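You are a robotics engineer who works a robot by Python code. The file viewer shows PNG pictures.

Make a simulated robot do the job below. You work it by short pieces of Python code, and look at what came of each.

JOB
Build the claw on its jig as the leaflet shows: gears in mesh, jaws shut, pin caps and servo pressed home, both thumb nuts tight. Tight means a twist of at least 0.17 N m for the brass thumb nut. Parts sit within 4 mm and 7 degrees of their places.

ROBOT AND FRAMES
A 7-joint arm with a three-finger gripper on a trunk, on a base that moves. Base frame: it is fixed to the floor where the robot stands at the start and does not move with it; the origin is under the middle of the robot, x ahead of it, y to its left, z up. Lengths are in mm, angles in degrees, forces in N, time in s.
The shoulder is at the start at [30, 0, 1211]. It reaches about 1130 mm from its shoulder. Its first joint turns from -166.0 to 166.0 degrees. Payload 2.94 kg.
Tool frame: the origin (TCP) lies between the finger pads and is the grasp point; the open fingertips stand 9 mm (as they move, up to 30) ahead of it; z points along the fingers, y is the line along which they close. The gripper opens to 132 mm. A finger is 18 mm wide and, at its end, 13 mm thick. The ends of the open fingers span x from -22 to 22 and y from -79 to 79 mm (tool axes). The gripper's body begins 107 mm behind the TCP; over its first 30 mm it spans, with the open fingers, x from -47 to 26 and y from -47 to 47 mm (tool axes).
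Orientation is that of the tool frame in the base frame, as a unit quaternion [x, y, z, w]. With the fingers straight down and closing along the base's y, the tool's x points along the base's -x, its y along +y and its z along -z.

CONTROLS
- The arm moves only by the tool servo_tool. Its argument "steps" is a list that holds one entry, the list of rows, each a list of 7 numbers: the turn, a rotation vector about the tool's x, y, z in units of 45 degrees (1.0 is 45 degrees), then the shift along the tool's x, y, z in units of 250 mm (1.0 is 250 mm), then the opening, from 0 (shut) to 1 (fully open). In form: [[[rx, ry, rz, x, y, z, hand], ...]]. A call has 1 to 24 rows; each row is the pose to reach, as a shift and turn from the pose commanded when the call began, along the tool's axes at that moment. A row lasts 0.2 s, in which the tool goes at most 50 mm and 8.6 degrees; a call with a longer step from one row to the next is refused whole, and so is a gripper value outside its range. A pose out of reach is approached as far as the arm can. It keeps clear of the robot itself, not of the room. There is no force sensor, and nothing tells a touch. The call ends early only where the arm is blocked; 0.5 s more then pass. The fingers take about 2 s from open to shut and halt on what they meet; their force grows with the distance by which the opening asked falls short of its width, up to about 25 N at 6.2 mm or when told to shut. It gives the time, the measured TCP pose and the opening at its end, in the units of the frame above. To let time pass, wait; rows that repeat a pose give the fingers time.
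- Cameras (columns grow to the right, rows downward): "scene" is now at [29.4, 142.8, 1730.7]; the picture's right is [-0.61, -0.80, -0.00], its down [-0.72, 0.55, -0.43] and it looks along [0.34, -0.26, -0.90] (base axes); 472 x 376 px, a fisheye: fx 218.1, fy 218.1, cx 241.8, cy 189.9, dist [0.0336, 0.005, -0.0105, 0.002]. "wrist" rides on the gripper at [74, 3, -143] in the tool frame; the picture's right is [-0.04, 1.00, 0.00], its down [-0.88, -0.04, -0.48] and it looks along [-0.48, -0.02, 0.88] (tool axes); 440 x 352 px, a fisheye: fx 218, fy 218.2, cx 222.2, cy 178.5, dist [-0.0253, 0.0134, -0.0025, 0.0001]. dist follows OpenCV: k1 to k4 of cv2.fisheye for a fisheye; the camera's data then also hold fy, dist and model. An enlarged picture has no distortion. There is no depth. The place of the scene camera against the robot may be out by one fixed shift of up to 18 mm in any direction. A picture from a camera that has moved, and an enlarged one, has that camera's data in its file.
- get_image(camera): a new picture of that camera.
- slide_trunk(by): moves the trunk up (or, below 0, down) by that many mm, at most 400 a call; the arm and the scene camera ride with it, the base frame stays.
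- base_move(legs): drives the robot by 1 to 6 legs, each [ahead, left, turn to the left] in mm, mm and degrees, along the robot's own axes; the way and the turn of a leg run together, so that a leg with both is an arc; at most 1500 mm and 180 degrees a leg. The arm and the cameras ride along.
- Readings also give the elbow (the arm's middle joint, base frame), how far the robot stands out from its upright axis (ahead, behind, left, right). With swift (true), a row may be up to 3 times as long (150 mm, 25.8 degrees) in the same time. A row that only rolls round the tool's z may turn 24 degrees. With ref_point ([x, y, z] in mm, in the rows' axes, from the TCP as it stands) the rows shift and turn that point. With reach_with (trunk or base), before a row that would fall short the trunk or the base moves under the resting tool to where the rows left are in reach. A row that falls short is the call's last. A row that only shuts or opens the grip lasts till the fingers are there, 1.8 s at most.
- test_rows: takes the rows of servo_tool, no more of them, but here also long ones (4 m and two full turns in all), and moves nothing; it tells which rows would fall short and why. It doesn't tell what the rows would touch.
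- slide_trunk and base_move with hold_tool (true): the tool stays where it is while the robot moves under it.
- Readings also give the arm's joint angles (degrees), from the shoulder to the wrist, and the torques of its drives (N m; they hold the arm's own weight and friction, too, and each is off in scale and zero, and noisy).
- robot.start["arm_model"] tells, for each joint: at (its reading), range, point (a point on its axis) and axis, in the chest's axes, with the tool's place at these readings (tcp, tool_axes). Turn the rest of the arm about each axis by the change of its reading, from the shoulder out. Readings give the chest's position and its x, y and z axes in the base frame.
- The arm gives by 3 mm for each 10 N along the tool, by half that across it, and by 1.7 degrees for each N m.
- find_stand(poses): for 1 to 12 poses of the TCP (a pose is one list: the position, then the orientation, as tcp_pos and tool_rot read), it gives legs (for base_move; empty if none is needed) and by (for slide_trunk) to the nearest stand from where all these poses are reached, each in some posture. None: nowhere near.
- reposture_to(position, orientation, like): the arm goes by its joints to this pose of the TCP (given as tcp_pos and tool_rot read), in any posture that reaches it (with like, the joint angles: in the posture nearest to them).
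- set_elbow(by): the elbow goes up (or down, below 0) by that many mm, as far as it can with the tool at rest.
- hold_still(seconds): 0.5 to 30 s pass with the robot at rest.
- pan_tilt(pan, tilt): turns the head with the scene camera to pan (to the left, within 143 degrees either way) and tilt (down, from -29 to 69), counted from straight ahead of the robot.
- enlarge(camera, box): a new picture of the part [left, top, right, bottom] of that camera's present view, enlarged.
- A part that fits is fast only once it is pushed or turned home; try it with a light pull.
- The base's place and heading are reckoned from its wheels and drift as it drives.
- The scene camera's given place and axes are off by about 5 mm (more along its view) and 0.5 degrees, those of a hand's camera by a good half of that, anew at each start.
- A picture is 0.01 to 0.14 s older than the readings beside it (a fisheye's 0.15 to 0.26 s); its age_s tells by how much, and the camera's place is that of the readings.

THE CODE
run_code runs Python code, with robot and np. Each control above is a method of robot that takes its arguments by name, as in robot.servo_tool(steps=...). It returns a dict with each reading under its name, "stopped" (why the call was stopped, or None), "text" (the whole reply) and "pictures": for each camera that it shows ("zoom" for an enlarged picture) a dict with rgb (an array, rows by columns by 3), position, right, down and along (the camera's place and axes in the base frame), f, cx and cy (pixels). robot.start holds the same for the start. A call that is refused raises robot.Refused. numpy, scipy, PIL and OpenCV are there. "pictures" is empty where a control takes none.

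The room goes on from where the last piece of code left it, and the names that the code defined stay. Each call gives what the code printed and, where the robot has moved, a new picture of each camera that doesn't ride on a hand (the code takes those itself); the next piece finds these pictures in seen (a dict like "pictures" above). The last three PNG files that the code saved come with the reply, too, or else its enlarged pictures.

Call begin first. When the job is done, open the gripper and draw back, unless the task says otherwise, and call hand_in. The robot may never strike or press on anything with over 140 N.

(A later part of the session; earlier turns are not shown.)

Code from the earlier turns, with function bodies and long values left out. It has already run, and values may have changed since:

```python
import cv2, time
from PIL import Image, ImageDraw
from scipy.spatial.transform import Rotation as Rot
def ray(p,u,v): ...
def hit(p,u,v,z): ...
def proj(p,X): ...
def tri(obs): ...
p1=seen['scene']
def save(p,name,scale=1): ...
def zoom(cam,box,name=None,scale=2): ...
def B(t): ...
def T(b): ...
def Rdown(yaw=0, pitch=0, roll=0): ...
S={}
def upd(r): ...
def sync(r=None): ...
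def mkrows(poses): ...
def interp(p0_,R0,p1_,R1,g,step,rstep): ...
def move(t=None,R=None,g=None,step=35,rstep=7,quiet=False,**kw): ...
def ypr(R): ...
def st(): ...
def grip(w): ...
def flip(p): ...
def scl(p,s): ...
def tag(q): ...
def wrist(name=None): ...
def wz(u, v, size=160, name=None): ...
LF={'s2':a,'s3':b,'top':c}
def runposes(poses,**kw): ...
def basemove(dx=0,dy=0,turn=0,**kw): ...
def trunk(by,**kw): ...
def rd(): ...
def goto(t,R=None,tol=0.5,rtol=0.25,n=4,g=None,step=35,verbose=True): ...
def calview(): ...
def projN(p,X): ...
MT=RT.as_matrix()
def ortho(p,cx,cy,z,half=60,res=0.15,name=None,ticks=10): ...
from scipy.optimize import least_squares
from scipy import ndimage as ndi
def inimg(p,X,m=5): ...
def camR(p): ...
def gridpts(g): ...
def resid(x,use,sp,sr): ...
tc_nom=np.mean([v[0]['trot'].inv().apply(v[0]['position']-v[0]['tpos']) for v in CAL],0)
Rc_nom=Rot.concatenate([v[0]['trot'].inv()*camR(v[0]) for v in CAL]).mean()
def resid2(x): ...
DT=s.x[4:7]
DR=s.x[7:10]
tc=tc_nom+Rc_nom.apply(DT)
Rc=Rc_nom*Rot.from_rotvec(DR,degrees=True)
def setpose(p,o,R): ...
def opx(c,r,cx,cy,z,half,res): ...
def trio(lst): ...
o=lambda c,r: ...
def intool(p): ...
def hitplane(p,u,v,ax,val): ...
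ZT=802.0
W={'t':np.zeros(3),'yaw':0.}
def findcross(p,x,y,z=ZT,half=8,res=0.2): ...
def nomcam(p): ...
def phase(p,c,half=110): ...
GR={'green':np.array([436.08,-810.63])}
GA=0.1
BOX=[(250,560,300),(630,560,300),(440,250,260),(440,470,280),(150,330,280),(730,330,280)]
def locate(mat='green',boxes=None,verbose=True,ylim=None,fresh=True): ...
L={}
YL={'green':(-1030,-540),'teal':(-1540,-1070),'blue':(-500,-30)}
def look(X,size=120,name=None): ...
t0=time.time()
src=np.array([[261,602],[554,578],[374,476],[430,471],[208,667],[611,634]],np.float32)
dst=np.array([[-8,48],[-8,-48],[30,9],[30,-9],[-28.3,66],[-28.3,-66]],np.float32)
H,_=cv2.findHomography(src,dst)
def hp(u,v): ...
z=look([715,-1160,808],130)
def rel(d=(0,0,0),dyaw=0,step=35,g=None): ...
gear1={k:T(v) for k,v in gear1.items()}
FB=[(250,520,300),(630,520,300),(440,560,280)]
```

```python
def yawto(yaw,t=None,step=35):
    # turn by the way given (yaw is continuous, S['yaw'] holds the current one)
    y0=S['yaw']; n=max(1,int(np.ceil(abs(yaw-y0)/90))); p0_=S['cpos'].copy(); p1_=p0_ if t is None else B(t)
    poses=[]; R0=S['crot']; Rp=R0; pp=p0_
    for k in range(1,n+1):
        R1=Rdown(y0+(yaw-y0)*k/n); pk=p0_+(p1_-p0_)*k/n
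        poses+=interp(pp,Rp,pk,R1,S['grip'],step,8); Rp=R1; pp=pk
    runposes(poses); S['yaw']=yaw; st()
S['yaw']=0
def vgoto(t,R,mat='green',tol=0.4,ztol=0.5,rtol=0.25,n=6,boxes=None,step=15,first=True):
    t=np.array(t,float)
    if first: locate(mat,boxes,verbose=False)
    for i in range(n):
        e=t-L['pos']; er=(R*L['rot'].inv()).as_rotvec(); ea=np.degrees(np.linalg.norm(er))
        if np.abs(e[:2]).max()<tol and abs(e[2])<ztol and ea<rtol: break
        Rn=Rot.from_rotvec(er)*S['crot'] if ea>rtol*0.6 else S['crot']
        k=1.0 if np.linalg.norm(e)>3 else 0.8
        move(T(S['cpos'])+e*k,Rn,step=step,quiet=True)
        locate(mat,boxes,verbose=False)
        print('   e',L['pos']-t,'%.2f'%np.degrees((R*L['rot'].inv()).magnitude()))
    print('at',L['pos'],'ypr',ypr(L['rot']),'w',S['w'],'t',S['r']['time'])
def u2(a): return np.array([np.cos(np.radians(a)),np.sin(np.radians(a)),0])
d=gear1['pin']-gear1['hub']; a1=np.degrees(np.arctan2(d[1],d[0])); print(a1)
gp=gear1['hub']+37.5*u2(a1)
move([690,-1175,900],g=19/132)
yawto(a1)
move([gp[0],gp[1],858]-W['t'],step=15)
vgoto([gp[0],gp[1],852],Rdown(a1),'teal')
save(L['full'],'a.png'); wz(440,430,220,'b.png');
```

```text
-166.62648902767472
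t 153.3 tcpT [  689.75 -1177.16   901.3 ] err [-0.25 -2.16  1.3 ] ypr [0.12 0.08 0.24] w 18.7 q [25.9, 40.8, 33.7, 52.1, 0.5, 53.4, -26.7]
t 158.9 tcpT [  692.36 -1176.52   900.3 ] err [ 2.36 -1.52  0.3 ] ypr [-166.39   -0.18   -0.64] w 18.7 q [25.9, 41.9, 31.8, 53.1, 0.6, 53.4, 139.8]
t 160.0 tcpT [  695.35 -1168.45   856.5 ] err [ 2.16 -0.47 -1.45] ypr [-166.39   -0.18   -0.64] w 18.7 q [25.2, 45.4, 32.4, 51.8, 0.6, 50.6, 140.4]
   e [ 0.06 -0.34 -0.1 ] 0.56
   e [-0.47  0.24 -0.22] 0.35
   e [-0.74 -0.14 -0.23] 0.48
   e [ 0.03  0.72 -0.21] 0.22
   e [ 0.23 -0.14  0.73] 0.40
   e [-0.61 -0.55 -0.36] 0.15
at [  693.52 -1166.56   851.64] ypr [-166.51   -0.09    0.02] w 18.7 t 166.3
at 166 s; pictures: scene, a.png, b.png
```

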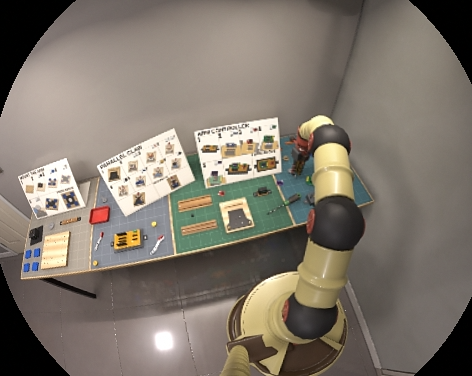

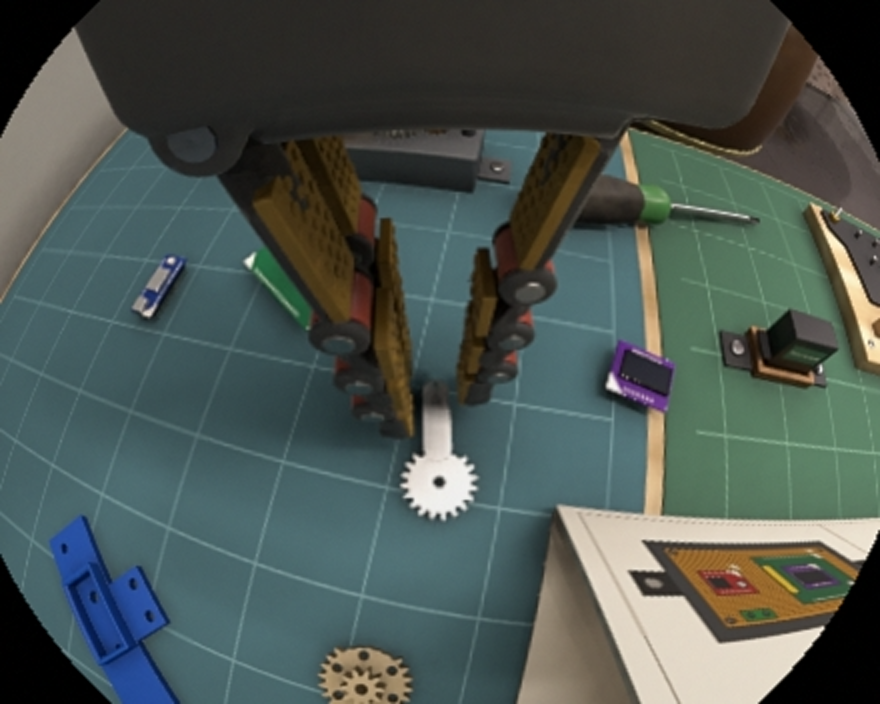

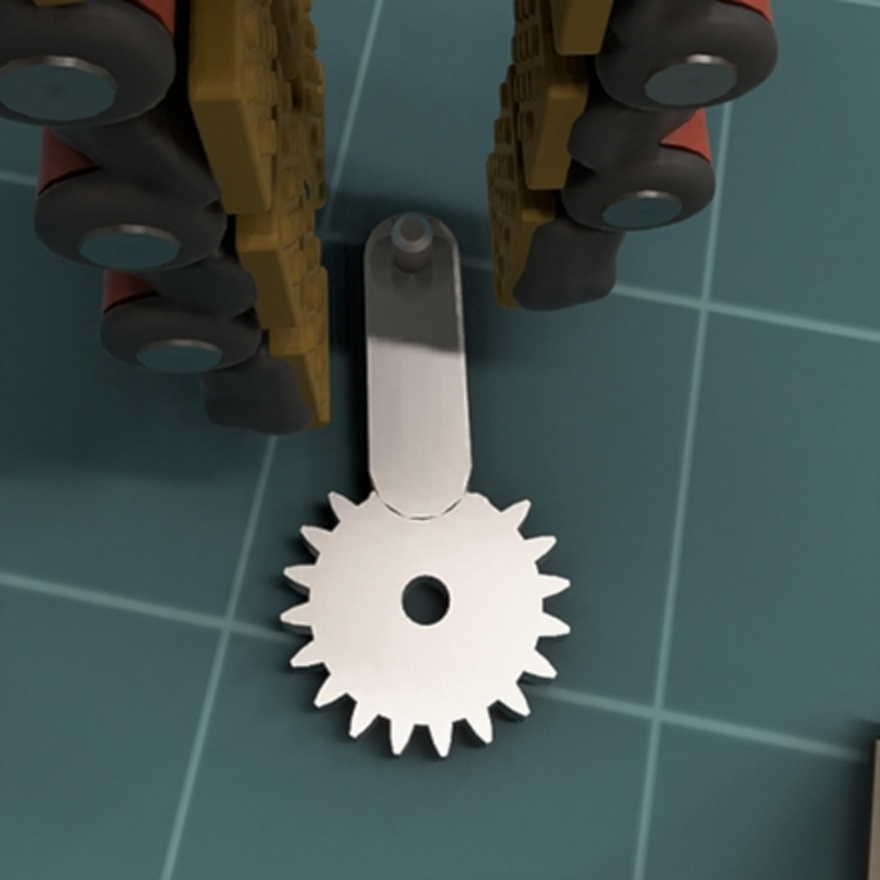

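```python
gp=gear1['hub']+36.8*u2(a1)
vgoto([gp[0],gp[1],839],Rdown(a1),'teal',tol=0.7,ztol=1,rtol=0.5,first=False,n=3)
vgoto([gp[0],gp[1],831.2],Rdown(a1),'teal',tol=0.8,ztol=0.5,rtol=0.6,first=False,n=3,step=5)
grip(13); grip(0)
locate('teal'); zpick=L['pos'][2]; g1pick=(L['pos'].copy(),L['rot'])
za=wz(440,480,180,'a.png')
rel([0,0,25],step=8); locate('teal')
zb=wz(440,480,180,'b.png')
```

```text
e [-0.97  0.59  0.74] 0.15
   e [ 0.41 -0.4   0.35] 0.16
at [  695.23 -1166.25   839.35] ypr [-166.5    -0.1     0.02] w 18.7 t 168.3
   e [-0.56  0.03  0.44] 0.15
at [  694.26 -1165.82   831.64] ypr [-166.5    -0.08    0.02] w 18.7 t 169.7
t 170.3 tcpT [  694.62 -1168.42   831.6 ] err [-0.49 -1.56  0.43] ypr [-166.5    -0.08   -0.14] w 13.0 q [25.0, 47.5, 32.8, 51.0, 0.1, 48.6, 141.2]
t 170.9 tcpT [  695.29 -1166.64   831.6 ] err [0.18 0.22 0.43] ypr [-166.5    -0.19   -0.17] w 12.1 q [25.0, 47.4, 32.8, 51.1, 0.2, 48.6, 141.2]
loc [  694.56 -1165.94   831.61] ypr [-166.51   -0.22   -0.19] n 36 good 36 med 0.05 W [-0.83  0.74  0.01] w 12.1
loc [  695.35 -1165.59   856.05] ypr [-166.5    -0.21   -0.18] n 44 good 44 med 0.06 W [-0.77  1.74 -0.35] w 0.0
at 173 s; pictures: scene, a.png, b.png
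```

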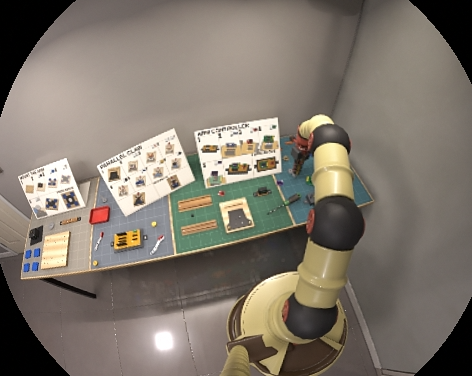

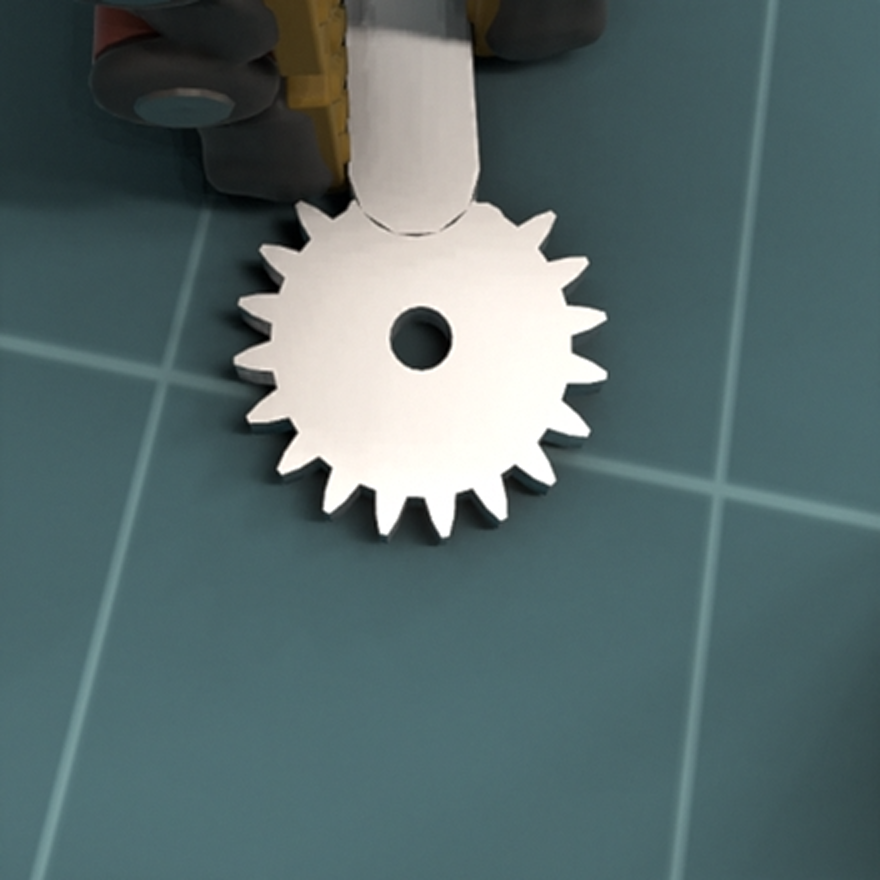

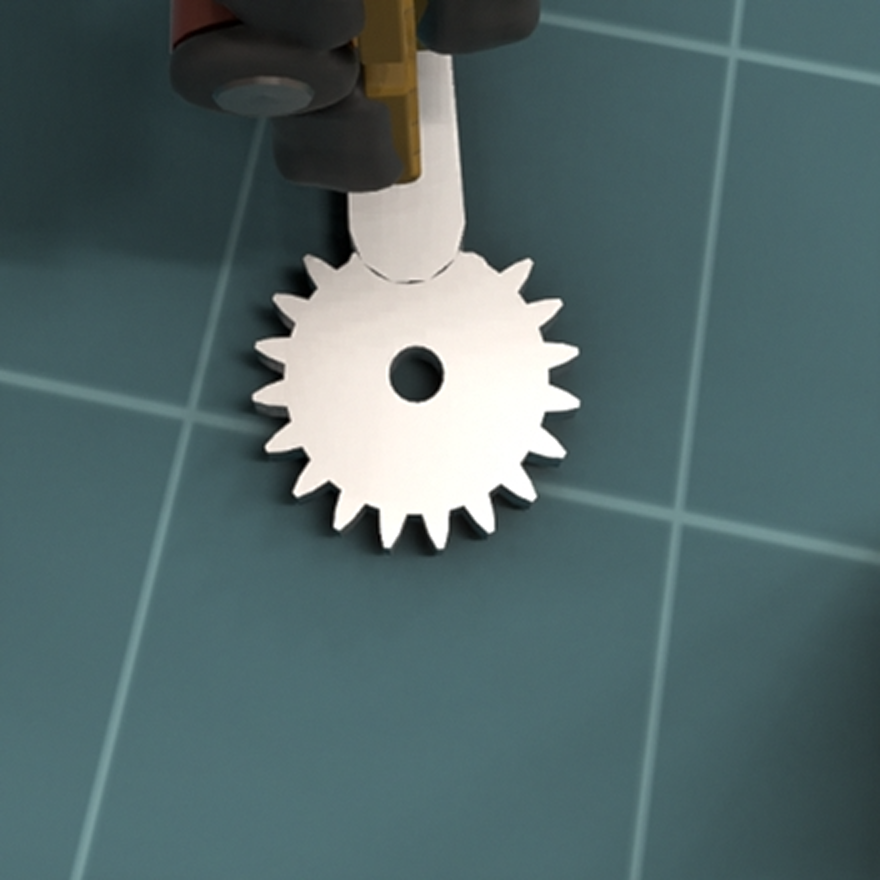

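```python
ortho(setpose(zb,L['o'],L['R']),722,-1160,808,30,0.08,'a.png',5)
grip(19)
gp=gear1['hub']+38.5*u2(a1)
vgoto([gp[0],gp[1],839],Rdown(a1),'teal',tol=0.7,ztol=1,rtol=0.5,n=3)
vgoto([gp[0],gp[1],831.3],Rdown(a1),'teal',tol=0.8,ztol=0.5,rtol=0.6,first=False,n=3,step=5)
grip(14); rel([0,0,-1]); locate('teal')
z1=wz(440,410,110)
grip(0); rd(); rd(); locate('teal')
z2=wz(440,410,110)
rel([0,0,2.5]); locate('teal')
z3=wz(440,410,110)
Image.fromarray(np.vstack([z1['rgb'][200:640],z2['rgb'][200:640],z3['rgb'][200:640]])).save('b.png')
```

```text
t 173.9 tcpT [  695.84 -1167.55   856.  ] err [ 0.73 -0.69 -0.17] ypr [-166.5     0.03   -0.11] w 18.8 q [25.0, 45.2, 32.5, 52.2, 0.3, 49.9, 141.1]
   e [ 1.03 -0.27  0.52] 0.20
   e [ 0.27 -0.85  0.2 ] 0.21
   e [-0.18  0.94  0.06] 0.21
at [  692.98 -1165.31   839.06] ypr [-166.5    -0.05   -0.16] w 18.8 t 177.7
   e [-0.24  0.49 -0.22] 0.18
at [  692.92 -1165.76   831.08] ypr [-166.48   -0.02   -0.1 ] w 18.8 t 179.1
t 180.0 tcpT [  693.6 -1168.    830.5] err [ 0.97 -0.45 -0.28] ypr [-166.5    -0.05   -0.25] w 13.8 q [25.1, 47.3, 32.8, 51.4, 0.3, 48.3, 141.0]
loc [  693.28 -1166.25   830.58] ypr [-166.51   -0.13   -0.15] n 37 good 37 med 0.05 W [-0.48  1.58  0.58] w 13.8
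t 181.8 tcpT [  692.9  -1167.56   830.4 ] err [ 0.27 -0.02  0.62] ypr [-166.5    0.     0. ] w 12.1 q [25.0, 47.3, 32.9, 51.5, 0.2, 48.1, 141.2]
loc [  692.9  -1165.82   830.25] ypr [-166.53   -0.09   -0.11] n 37 good 37 med 0.06 W [ 0.13  1.49 -0.15] w 12.1
loc [  692.62 -1166.4    832.06] ypr [-166.51   -0.21   -0.22] n 37 good 37 med 0.06 W [-1.25  0.74 -0.34] w 12.1
at 184 s; pictures: scene, a.png, b.png
```

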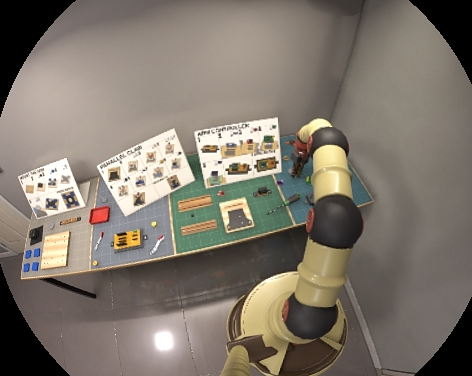

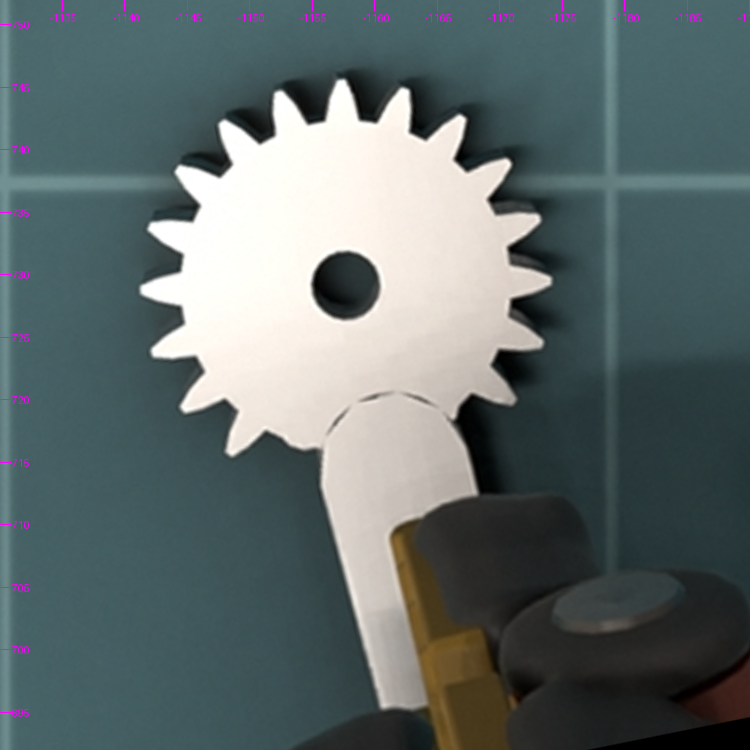

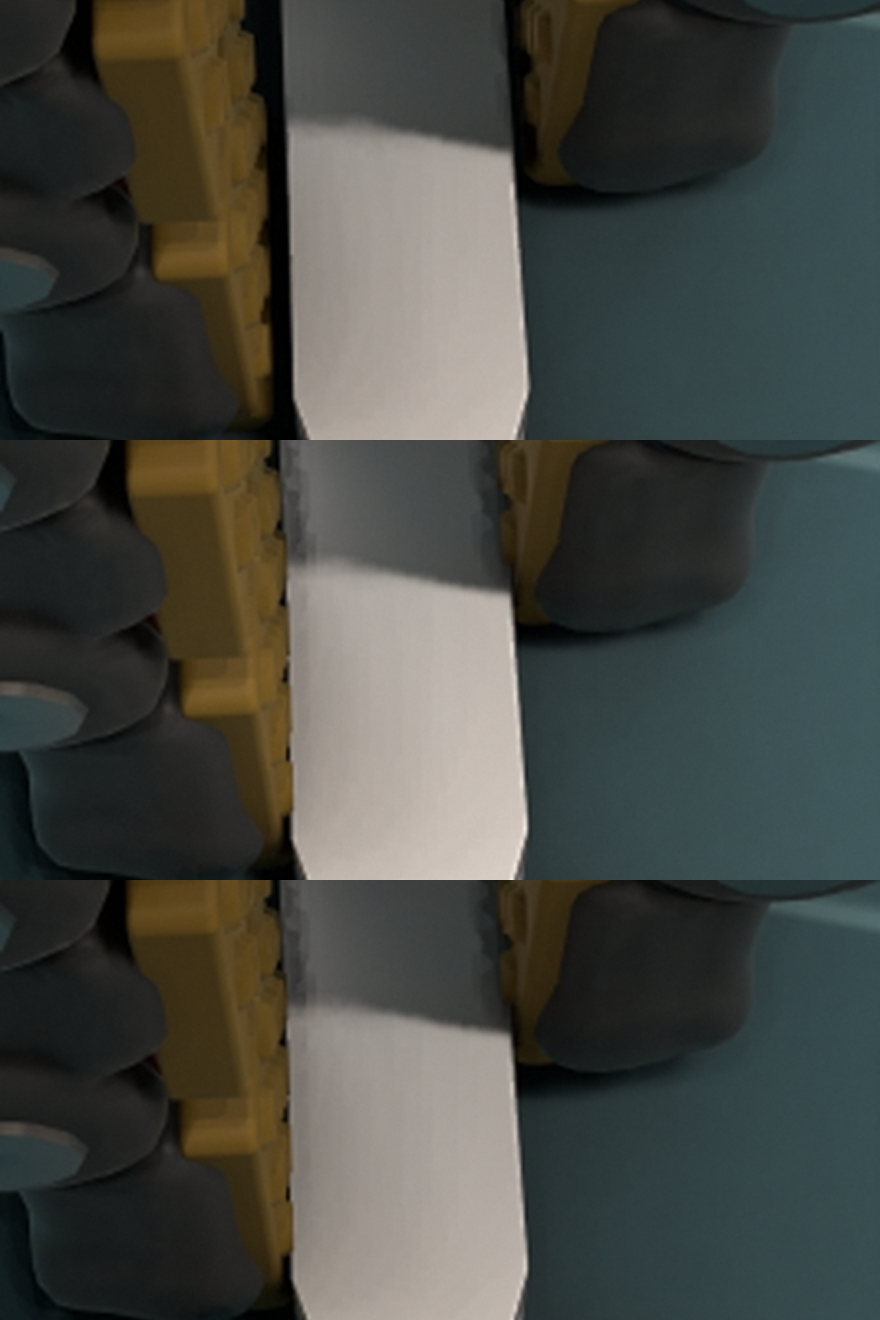

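```python
ims=[wz(440,470,170)]
for dz in (4,8,15):
    rel([0,0,dz],step=4); rd(); print(S['w']); ims.append(wz(440,470,170))
Image.fromarray(np.vstack([np.hstack([cv2.resize(i['rgb'],(440,440)) for i in ims[k:k+2]]) for k in(0,2)])).save('a.png')
```

```text
12.1
12.1
12.1
at 189 s; pictures: scene, a.png
```

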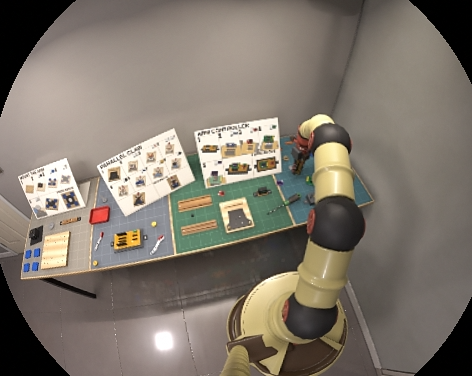

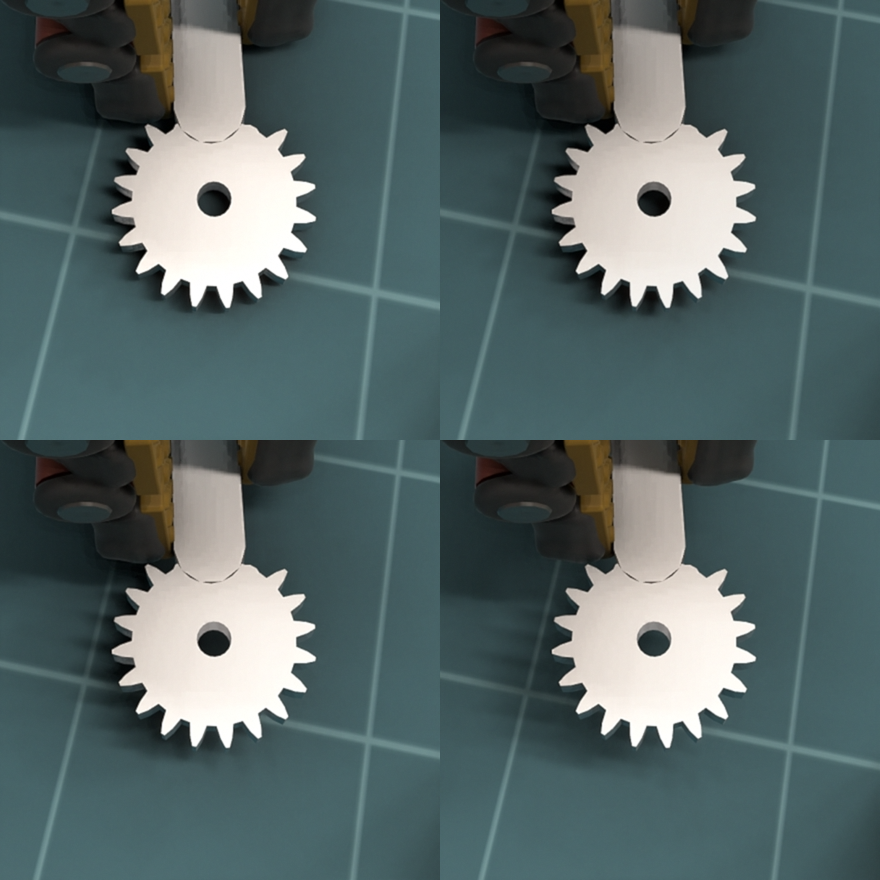

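```python
def orthoT(p,cx,cy,z,half=25,res=0.06,name=None,ticks=5):
    # view in the tool frame: rows = tool x growing downward, cols = tool y falling to the right
    p=intool(p); n=int(round(2*half/res)); a=(np.arange(n)-(n-1)/2)*res
    Y,X=np.meshgrid(cy-a,cx+a); uv=projN(p,np.stack([X,Y,np.full_like(X,z)],-1)).astype(np.float32)
    im=cv2.remap(p['rgb'],uv[...,0],uv[...,1],cv2.INTER_LINEAR)
    if name:
        I=Image.fromarray(im); d=ImageDraw.Draw(I)
        for x in np.arange(np.ceil((cx-half)/ticks)*ticks,cx+half,ticks):
            r=(x-cx)/res+(n-1)/2; d.line([0,r,10,r],fill=(255,0,255)); d.text((12,r-5),'%d'%x,fill=(255,0,255))
        for y in np.arange(np.ceil((cy-half)/ticks)*ticks,cy+half,ticks):
            c=(cy-y)/res+(n-1)/2; d.line([c,0,c,10],fill=(255,0,255)); d.text((c-6,12),'%d'%y,fill=(255,0,255))
        I.save(name)
    return im
def circfit(im,c0,r0,dr,res,sign=0,arc=None):
    # strongest circular edge near c0 (pixels); returns centre (col,row), radius in mm
    g=ndi.gaussian_filter(im.astype(float),(1.2,1.2,0)); c=np.array(c0,float); r=r0/res
    ang=np.radians(np.arange(0,360,4) if arc is None else np.arange(arc[0],arc[1],3))
    for it,w in enumerate((dr/res,dr/res*0.5,0.3/res)):
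        rr=np.arange(r-w,r+w,0.5); X=c[0]+np.outer(np.cos(ang),rr); Y=c[1]+np.outer(np.sin(ang),rr)
        v=np.stack([ndi.map_coordinates(g[...,k],[Y,X],order=1,mode='nearest') for k in range(3)],-1); dv=np.gradient(v,axis=1)
        sc=np.linalg.norm(dv,axis=2) if sign==0 else sign*dv.sum(2)
        k=sc.argmax(1); pts=np.c_[X[np.arange(len(ang)),k],Y[np.arange(len(ang)),k]]
        s=least_squares(lambda x:np.r_[np.hypot(*(pts-x[:2]).T)-x[2],(x[2]-r0/res)*0.5],[*c,r],loss='cauchy',f_scale=1.0); c=s.x[:2]; r=s.x[2]
    return c,r*res,np.median(np.abs(s.fun))*res
def holeT(p,x,y,z,r=2.75,dr=1.5,sign=0,arc=None):
    im=orthoT(p,x,y,z,r+4,0.05); n=im.shape[0]; c,rr,e=circfit(im,[(n-1)/2]*2,r,dr,0.05,sign,arc)
    q=np.array([x+(c[1]-(n-1)/2)*.05,y-(c[0]-(n-1)/2)*.05,z]); print('hole tool',q,'r %.2f e %.3f'%(rr,e)); return q
def holeW(p,x,y,z,r=2.75,dr=1.5,sign=0,arc=None):
    im=ortho(p,x,y,z,r+4,0.05); n=im.shape[0]; c,rr,e=circfit(im,[(n-1)/2]*2,r,dr,0.05,sign,arc)
    q=np.array([x-(c[1]-(n-1)/2)*.05,y-(c[0]-(n-1)/2)*.05,z]); print('hole T',q,'r %.2f e %.3f'%(rr,e)); return q
def tz(X,size=120,name=None):
    uv=projN(intool(S['lw']),np.array(X,float)); return wz(uv[0],uv[1],size,name)
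h0=holeT(ims[-1],36.5,0,22.25,sign=1)
JP=dict(GL=np.array([487.3,-785.45]),GR=np.array([487.32,-815.6]),LL=np.array([517.3,-791.45]),LR=np.array([517.35,-809.45]),SL=np.array([479.3,-752.45]),SR=np.array([479.4,-848.5]))
ZP=821.8
def tcp_for(h,X,R): return np.array(X,float)-T(R.apply(h))
rel([0,0,80],step=20)
move([600,-1130,960],step=25)
yawto(-45,[520,-845,940],step=25)
Rg=Rdown(-45)
tgt=tcp_for(h0,[*JP['GR'],850],Rg); move(tgt+[0,0,10],step=15); W['t']=np.zeros(3)
vgoto(tgt,Rg,tol=0.8,ztol=1,rtol=0.4,n=3)
z=tz(h0,170,'a.png'); h1=holeT(z,*h0,sign=1); orthoT(z,25,0,22.25,30,0.07,'b.png');
```

```text
hole tool [37.11  0.03 22.25] r 2.75 e 0.002
t 191.8 tcpT [  602.52 -1131.03   958.3 ] err [ 2.52 -1.03 -1.7 ] ypr [-166.5    -0.16   -0.28] w 12.1 q [25.7, 21.6, 38.3, 72.1, 0.2, 48.1, 140.5]
t 195.6 tcpT [ 519.45 -843.87  941.9 ] err [-0.55  1.13  1.9 ] ypr [-45.26   0.61   0.09] w 12.1 q [-1.2, 3.7, 46.9, 94.1, 1.0, 35.5, 45.3]
t 197.7 tcpT [ 514.26 -843.06  883.7 ] err [ 0.72 -1.19  1.45] ypr [-45.14   0.17   0.2 ] w 12.1 q [-1.4, 8.1, 50.2, 92.8, 0.7, 28.6, 45.7]
   e [ 0.13 -0.76  0.57] 0.37
at [ 513.67 -842.62  872.82] ypr [-44.8   -0.12  -0.28] w 12.1 t 199.4
hole tool [37.14  0.04 22.25] r 2.74 e 0.004
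at 199 s; pictures: scene, a.png, b.png
```

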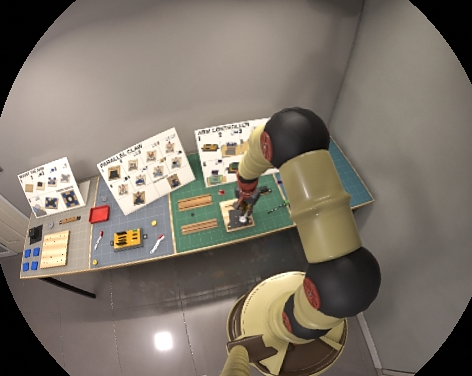

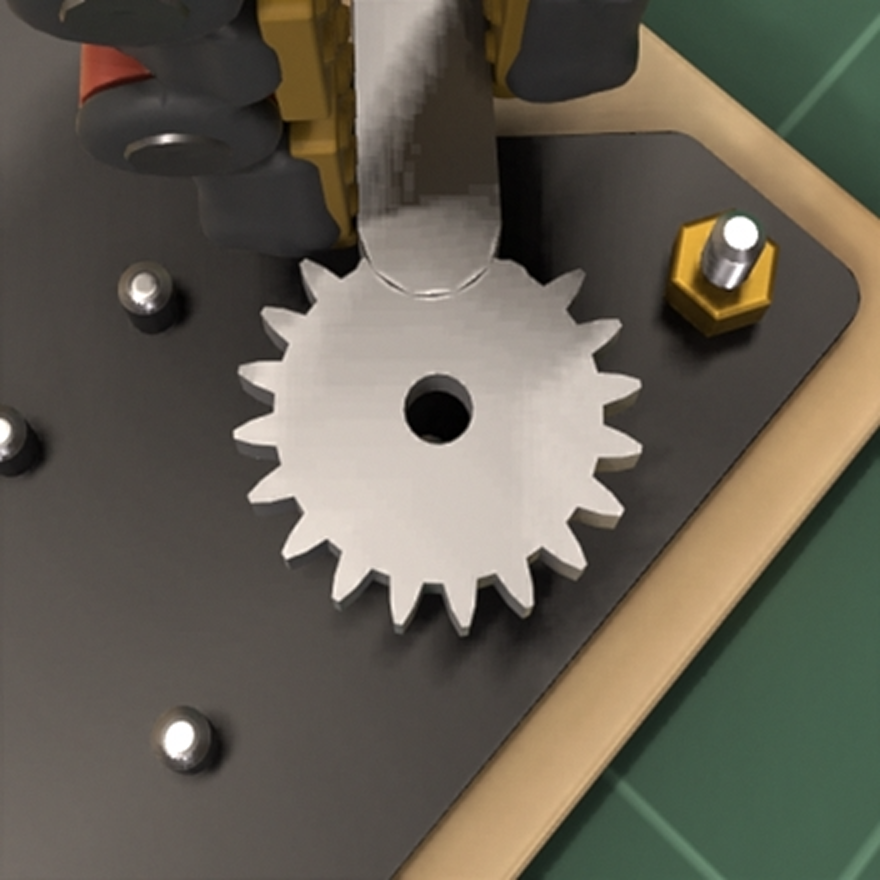

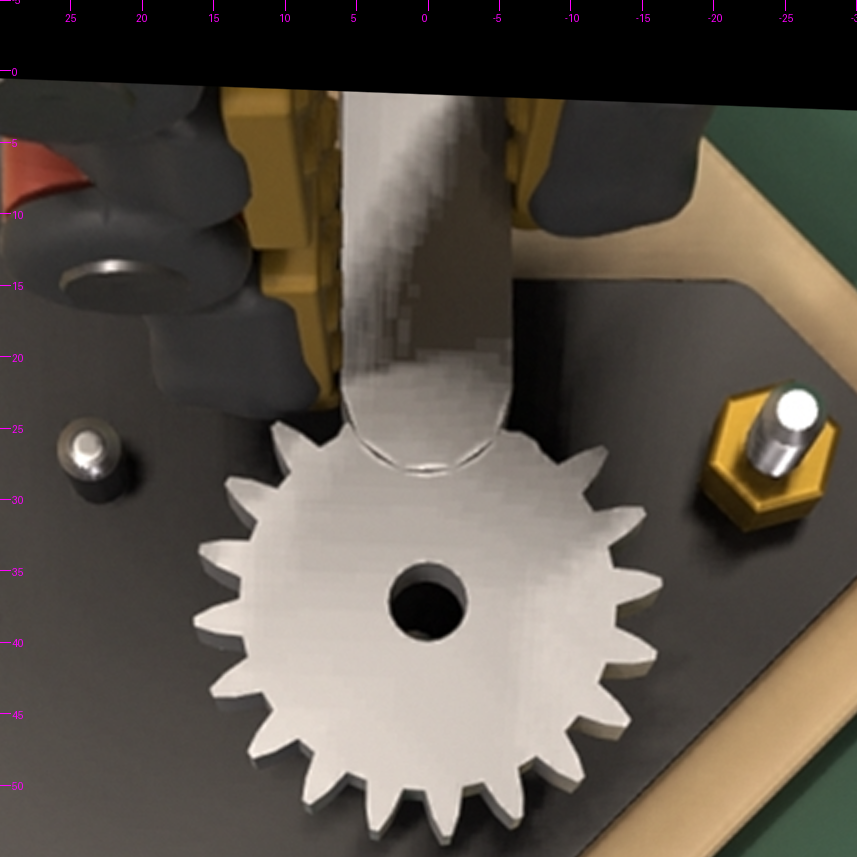

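```python
def hpos(h): return L['pos']+T(L['rot'].apply(h))
def align(h,X,R,tol=0.3,ztol=0.6,rtol=0.5,n=8,mat='green',boxes=None,first=False,step=8,zmin=None):
    # bring the tool point h to X (table frame)
    X=np.array(X,float)
    if first: locate(mat,boxes,verbose=False)
    for i in range(n):
        e=X-hpos(h); er=(R*L['rot'].inv()).as_rotvec(); ea=np.degrees(np.linalg.norm(er))
        if np.linalg.norm(e[:2])<tol and abs(e[2])<ztol and ea<rtol: break
        if abs(e[2])<ztol*0.7: e[2]=0
        Rn=Rot.from_rotvec(er)*S['crot'] if ea>rtol*0.8 else S['crot']
        k=1.0 if np.linalg.norm(e)>3 else 0.75
        move(T(S['cpos']+S['crot'].apply(h)-Rn.apply(h))+e*k,Rn,step=step,quiet=True)
        locate(mat,boxes,verbose=False)
        print('   e',hpos(h)-X,'%.2f'%np.degrees((R*L['rot'].inv()).magnitude()))
    print('point at',hpos(h),'tcp',L['pos'],'ypr',ypr(L['rot']),'w',S['w'],'t',S['r']['time'])
def down(h,X,dz,step=1.5,k=0.0):
    e=np.r_[np.array(X[:2])-hpos(h)[:2],0]
    rel(e*k+[0,0,-dz],step=step); locate(verbose=False)
    print('down: hole',hpos(h),'off',hpos(h)[:2]-X[:2],'lag %.2f'%(T(S['pos'])[2]-T(S['cpos'])[2]),'ypr',ypr(L['rot']),'tq',S['r']['joint torques'][1:4],'w',S['w'])
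align(h1,[*JP['GR'],837.8],Rg)
z=tz(h0,110,'a.png')
down(h1,JP['GR'],4)
z=tz(h0,110,'b.png'); holeT(z,*h1);
```

```text
e [-0.33  0.82 -0.29] 0.37
   e [-0.74 -0.04 -0.99] 0.37
   e [ 0.02 -0.09 -0.59] 0.37
point at [ 487.34 -815.69  837.21] tcp [ 513.71 -841.78  859.54] ypr [-44.81  -0.13  -0.29] w 12.1 t 202.4
down: hole [ 487.57 -815.58  833.36] off [0.25 0.02] lag 1.02 ypr [-44.8   -0.12  -0.3 ] tq [-30.26, -18.16, -8.1] w 12.1
hole tool [37.04  0.11 22.25] r 2.76 e 0.001
at 204 s; pictures: scene, a.png, b.png
```

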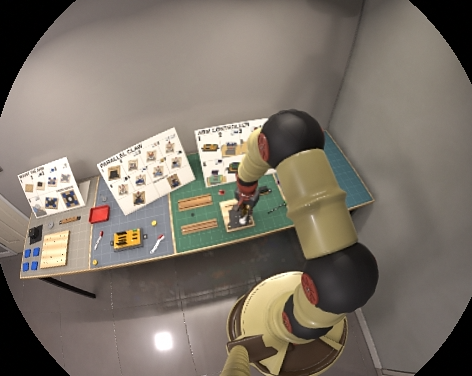

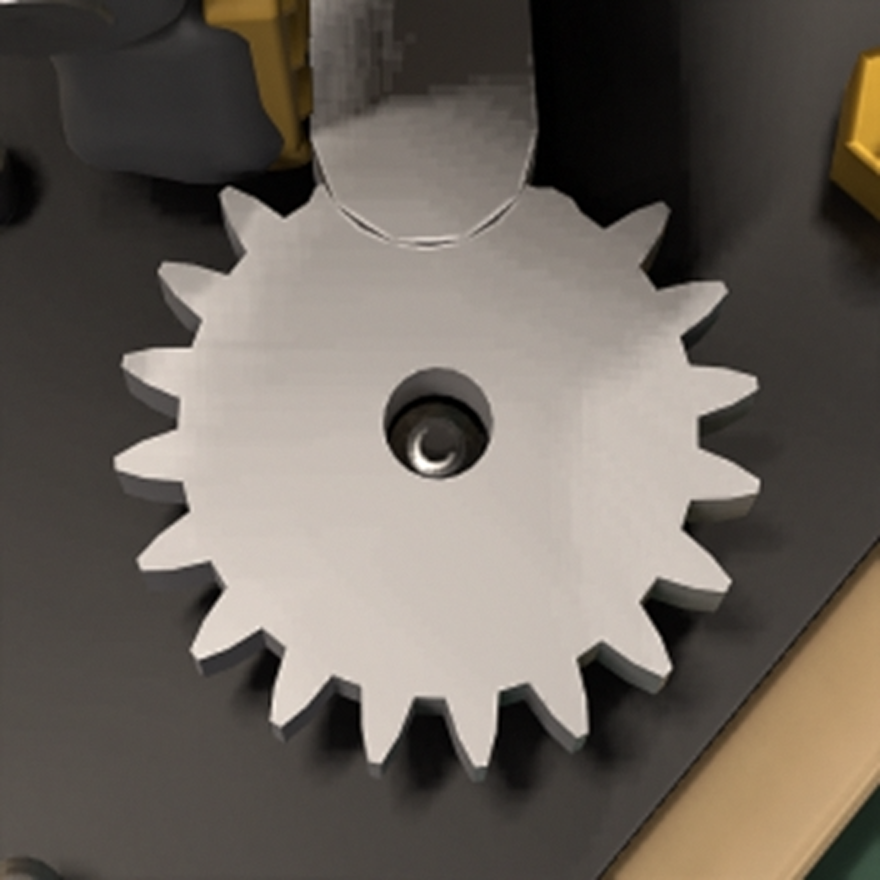

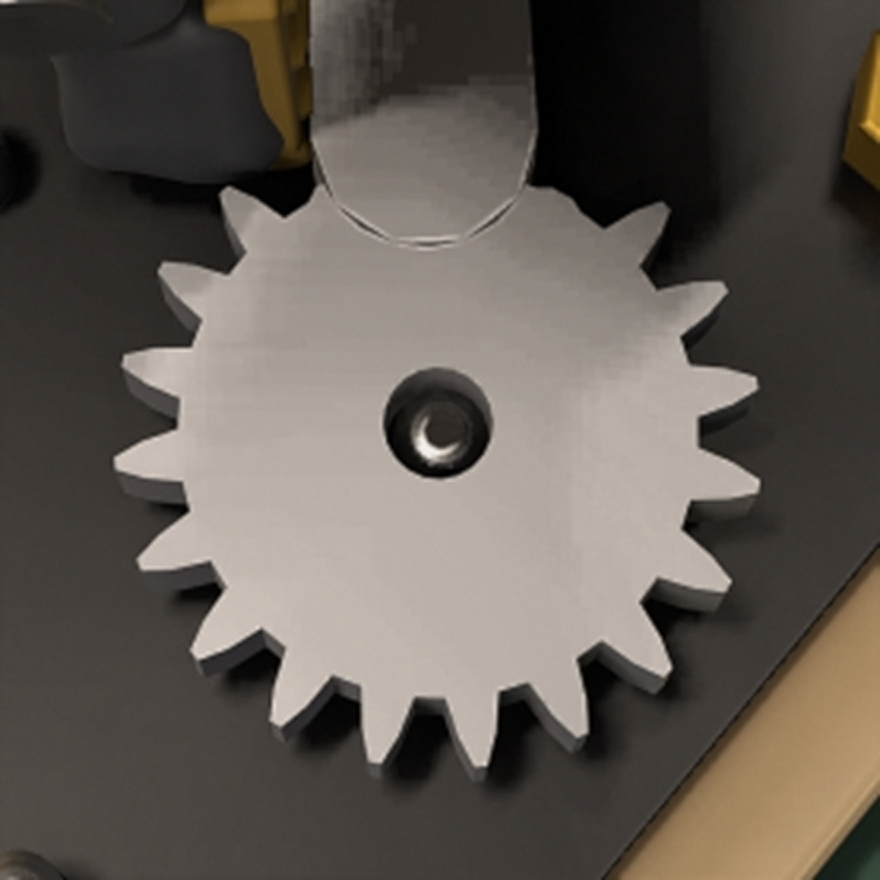

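```python
down(h1,JP['GR'],3)
down(h1,JP['GR'],max(0.5,hpos(h1)[2]-828.4))
z=tz(h0,170,'a.png')
grip(16)
rel([0,0,12],step=4); rel([0,0,30],step=15,g=40/132)
locate()
z=look([500,-820,826],200); ortho(z,505,-815,827.8,50,0.11,'b.png');
```

```text
down: hole [ 487.57 -815.6   829.58] off [ 0.25 -0.  ] lag 0.12 ypr [-44.8   -0.12  -0.29] tq [-30.53, -18.38, -8.34] w 12.1
down: hole [ 487.36 -815.54  828.91] off [0.04 0.06] lag 0.70 ypr [-44.79  -0.12  -0.3 ] tq [-31.02, -18.07, -8.42] w 12.1
t 206.8 tcpT [ 514.81 -842.29  851.  ] err [ 0.76 -1.77  0.6 ] ypr [-44.78  -0.05  -0.22] w 16.5 q [-1.8, 11.6, 51.6, 91.0, -0.3, 25.8, 46.6]
loc [ 513.88 -842.06  892.44] ypr [-44.73  -0.04  -0.25] n 23 good 23 med 0.09 W [-1.53 -0.    0.24] w 40.3
at 209 s; pictures: scene, a.png, b.png
```

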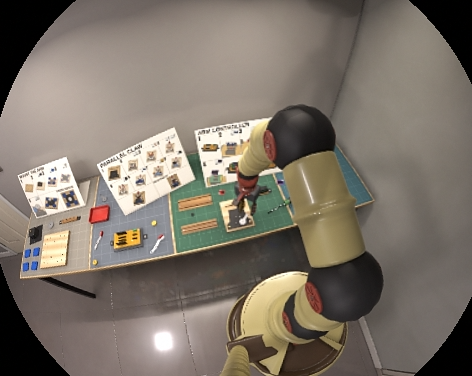

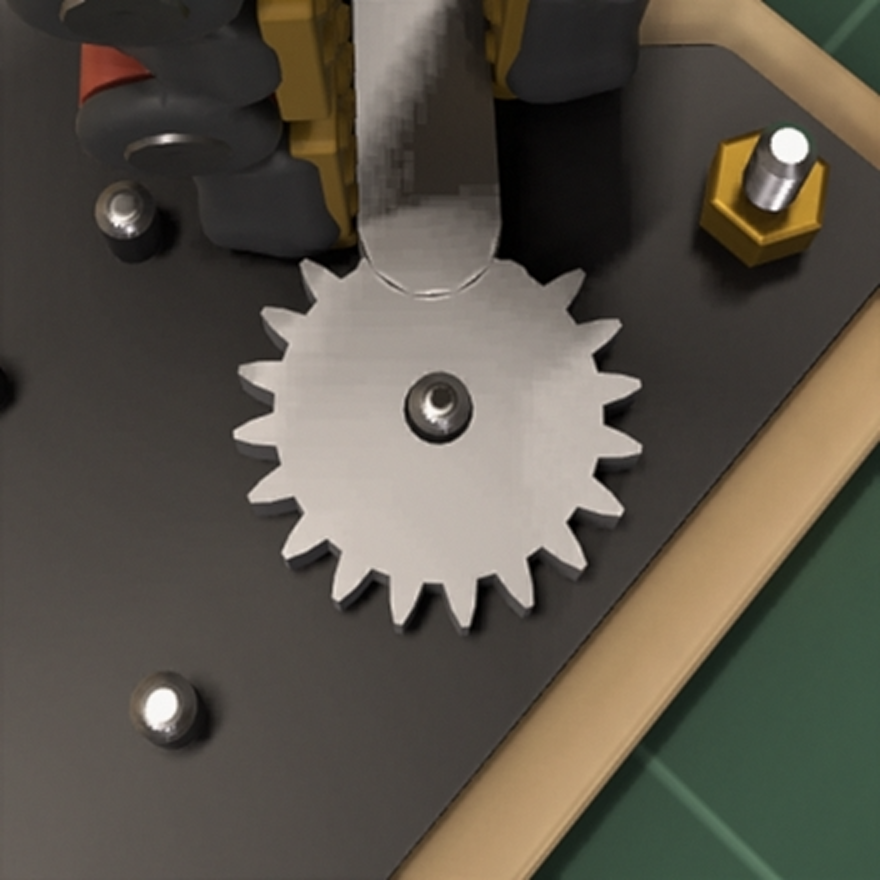

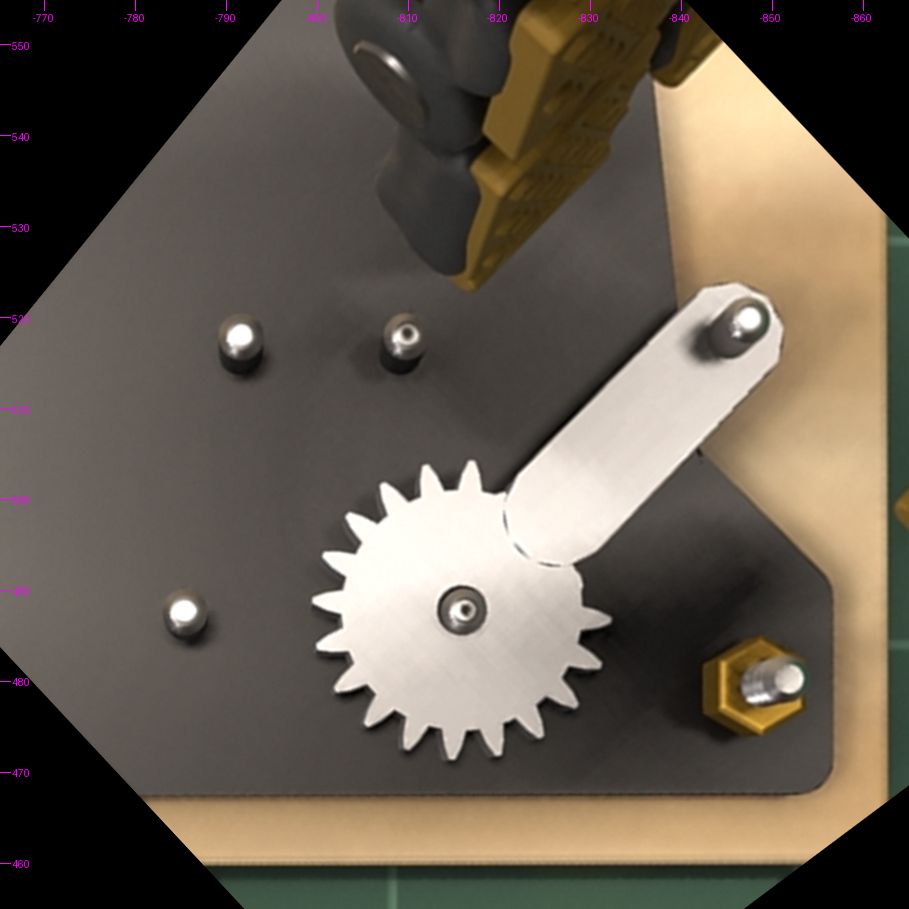

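```python
yawto(0,[520,-850,1000])
for n,(u,v) in dict(gear=(222,207),tray1=(85,262),tray2=(282,262),jawL=(160,560),jawR=(755,695),nut1=(119,754),nut2=(724,499),leafL=(445,388),foot=(352,160)).items():
    pass
for n,(u,v) in dict(gear=(217,194),tray=(213,210),jawL=(212,236),jawR=(281,251),nut1=(207,258),nut2=(277,230),leaf=(246,215),foot=(234,191)).items(): print(n,T(hit(p1,u,v,805)))
basemove(0,780); W['t']=np.zeros(3)
move([740,-60,1000],Rdown(0),g=40/132)
pw=wrist('a.png')
```

```text
t 211.0 tcpT [ 520.09 -850.79  999.7 ] err [ 0.09 -0.79 -0.3 ] ypr [0.01 0.08 0.24] w 40.3 q [-0.5, -0.3, 43.0, 95.7, 0.4, 41.4, -0.1]
gear [828.16 -72.04 805.  ]
tray [719.27 -58.28 805.  ]
jawL [564.   -64.99 805.  ]
jawR [ 481.82 -395.3   805.  ]
nut1 [447.28 -49.72 805.  ]
nut2 [ 596.71 -386.05  805.  ]
leaf [ 687.98 -232.55  805.  ]
foot [ 849.76 -166.87  805.  ]
base T [  5.66 -80.06   0.  ] 16.5 None
t 215.4 tcpT [527.23 -84.16 999.5 ] err [0. 0. 0.] ypr [-0.58 -0.03  0.23] w 40.3 q [-0.4, -0.4, 43.0, 95.8, 0.3, 41.4, -0.2]
t 218.0 tcpT [ 739.57  -60.03 1001.4 ] err [-0.43 -0.03  1.4 ] ypr [-0.11 -0.1  -0.13] w 40.3 q [-2.7, 29.9, 29.9, 62.9, -0.1, 56.9, 1.8]
at 218 s; pictures: scene, a.png
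```

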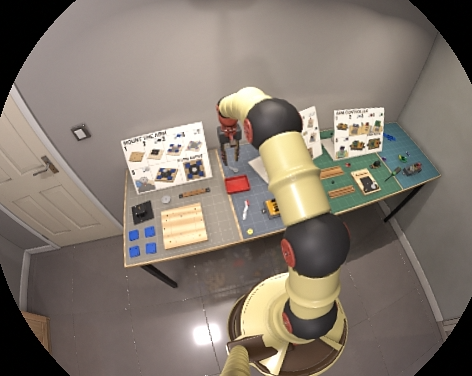

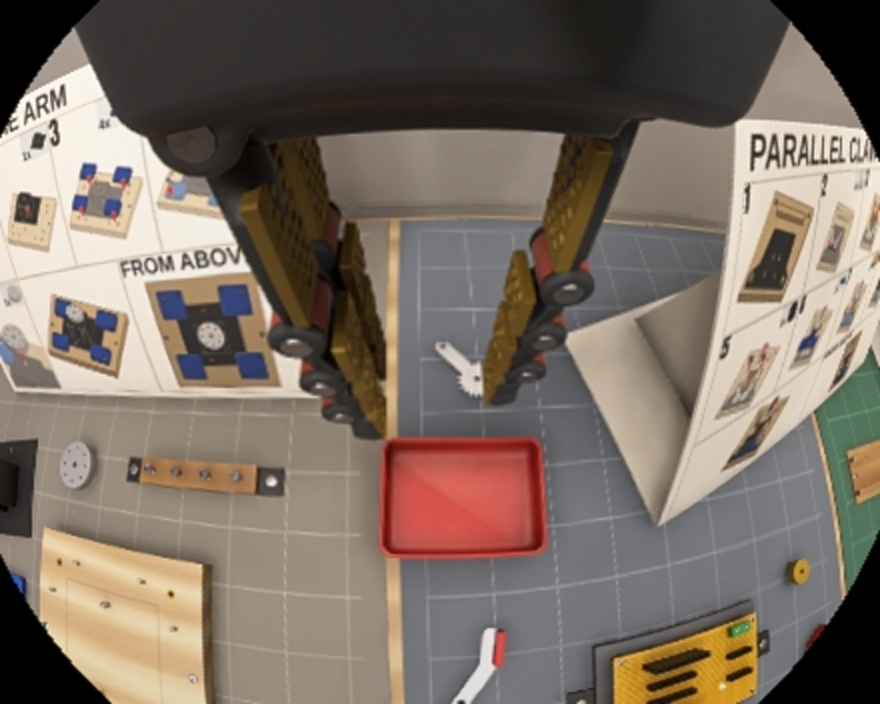

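```python
def nomcam(p):
    R0=Rot.concatenate([camR(p),p['trot']*Rc_nom]).mean(); o0=(np.array(p['position'])+p['tpos']+p['trot'].apply(tc_nom))/2
    Ry=Rot.from_euler('z',W['yaw'],degrees=True)
    return p['tpos']+Ry.apply(o0+R0.apply(DT)-p['tpos'])+B(W['t']),Ry*R0*Rot.from_rotvec(DR,degrees=True)
_locate=locate
def locate(mat='green',boxes=None,verbose=True,ylim=None,fresh=True):
    out=_locate(mat,boxes,verbose,ylim,fresh)
    dy=(L['rot']*S['rot'].inv()).as_rotvec(degrees=True)[2]; W['yaw']=0.4*W['yaw']+0.6*dy
    if verbose: print('   Wyaw %.2f'%W['yaw'])
    return out
basemove(50,0)
move([820,-60,930],Rdown(20),g=40/132); S['yaw']=20
YL['blue']=(-500,-25)
locate('blue'); del GR['blue']; W['t']=np.zeros(3); locate('blue'); save(L['full'],'a.png')
z=look([845,-60,808],150); ortho(z,845,-60,808,45,0.1,'b.png');
```

```text
base T [ 59.03 -79.15   0.  ] 16.9 None
t 219.8 tcpT [ 789.34  -59.88 1000.6 ] err [0. 0. 0.] ypr [ 0.12 -0.1  -0.13] w 40.3 q [-2.7, 29.8, 30.0, 62.9, -0.1, 56.8, 1.8]
t 221.6 tcpT [820.17 -58.95 930.7 ] err [0.17 1.05 0.7 ] ypr [19.74  0.07 -0.22] w 40.3 q [-2.8, 39.5, 29.1, 56.5, -0.2, 54.6, -17.8]
new mat [0. 0.]
few crosses 0
Traceback (most recent call last):
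  File "code40", line 15, in <module>
    locate('blue'); del GR['blue']; W['t']=np.zeros(3); locate('blue'); save(L['full'],'a.png')
    ~~~~~~^^^^^^^^
  File "code40", line 8, in locate
    out=_locate(mat,boxes,verbose,ylim,fresh)
  File "code29", line 64, in locate
    if verbose: print('loc',pt,'ypr',ypr(Rt),'n',len(PP),'good',(e<0.25).sum(),'med %.2f'%np.median(e),'W',W['t'],'w',S['w'])
                                                                 ^
UnboundLocalError: cannot access local variable 'e' where it is not associated with a value
at 222 s; pictures: scene, 718_zoom.png, 719_zoom.png, 720_zoom.png
```

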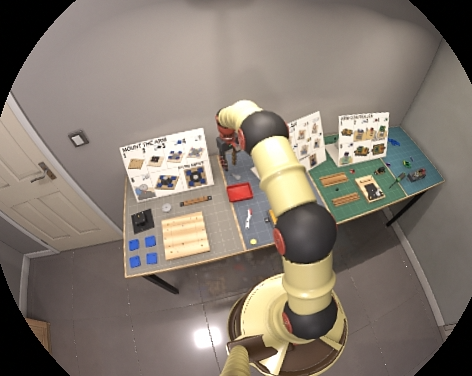

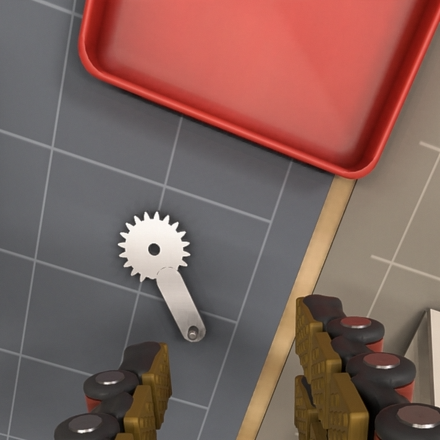

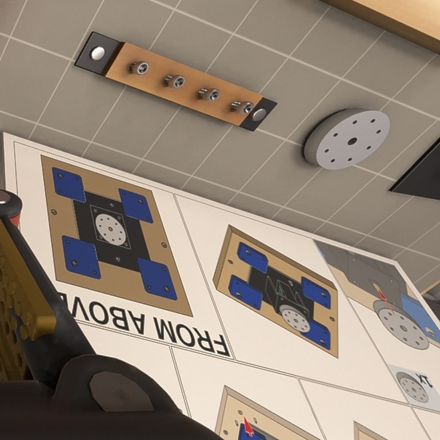

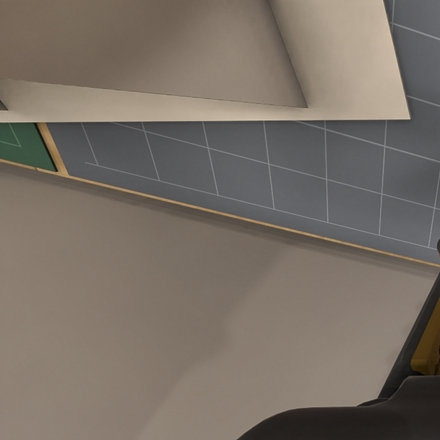

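```python
def findcross(p,x,y,z=ZT,half=8,res=0.2):
    cs=np.array([[x+a,y+b,z] for a in(-half,half) for b in(-half,half)])@MT.T
    if not inimg(p,cs): return None
    im=ortho(p,x,y,z,half,res).astype(float); g=im.mean(2); n=g.shape[0]; out=[]
    med=np.median(im.reshape(-1,3),0)
    if med[0]>max(med[1],med[2])+1 or np.abs(im-med).max(2).mean()>14: return None
    for ax in (1,0):
        pr=np.median(g,ax); f=ndi.gaussian_filter1d(pr,2)-ndi.gaussian_filter1d(pr,11)
        k=np.argmax(f)
        if k<11 or k>n-12 or f[k]<3: return None
        w=np.clip(f[k-8:k+9]-0.3*f[k],0,None); out.append((w*np.arange(k-8,k+9)).sum()/w.sum())
    return np.array([x-(out[0]-(n-1)/2)*res,y-(out[1]-(n-1)/2)*res,z])
def phase(p,c,half=110):
    im=ortho(p,c[0],c[1],ZT,half,0.5).astype(float); g=im.mean(2); n=g.shape[0]; a=(np.arange(n)-(n-1)/2)*0.5
    sm=ndi.median_filter(im[::4,::4],(5,5,1)); sm=cv2.resize(sm,(n,n),interpolation=cv2.INTER_NEAREST)
    ok=(np.maximum(sm[...,1],sm[...,2])>sm[...,0]+2)&(sm.mean(2)>45); ok=ndi.binary_erosion(ok,iterations=6); out=[]
    for ax in(0,1):
        f=np.clip(ndi.gaussian_filter1d(g,1.2,axis=ax)-ndi.gaussian_filter1d(g,5,axis=ax),-6,6)*ok
        pr=f.sum(1-ax); co=c[ax]-a
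        ph=np.arange(0,50,0.25); sc=[(pr*np.exp(-(((co-q+25)%50-25)/1.0)**2/2)).sum() for q in ph]
        out.append(ph[int(np.argmax(sc))])
    return np.array(out)
del GR['blue']; W['t']=np.zeros(3); W['yaw']=0
locate('blue'); locate('blue'); save(L['full'],'a.png')
z=look([845,-60,808],150); ortho(z,845,-60,808,45,0.1,'b.png');
```

```text
new mat [37.25 48.25]
loc [820.78 -57.82 930.65] ypr [20.03  0.11 -0.19] n 26 good 26 med 0.09 W [0.4  1.1  0.05] w 40.3
   Wyaw 0.17
loc [820.78 -57.83 930.66] ypr [20.03  0.11 -0.19] n 26 good 26 med 0.09 W [0.39 1.09 0.06] w 40.3
   Wyaw 0.24
at 223 s; pictures: scene, a.png, b.png
```

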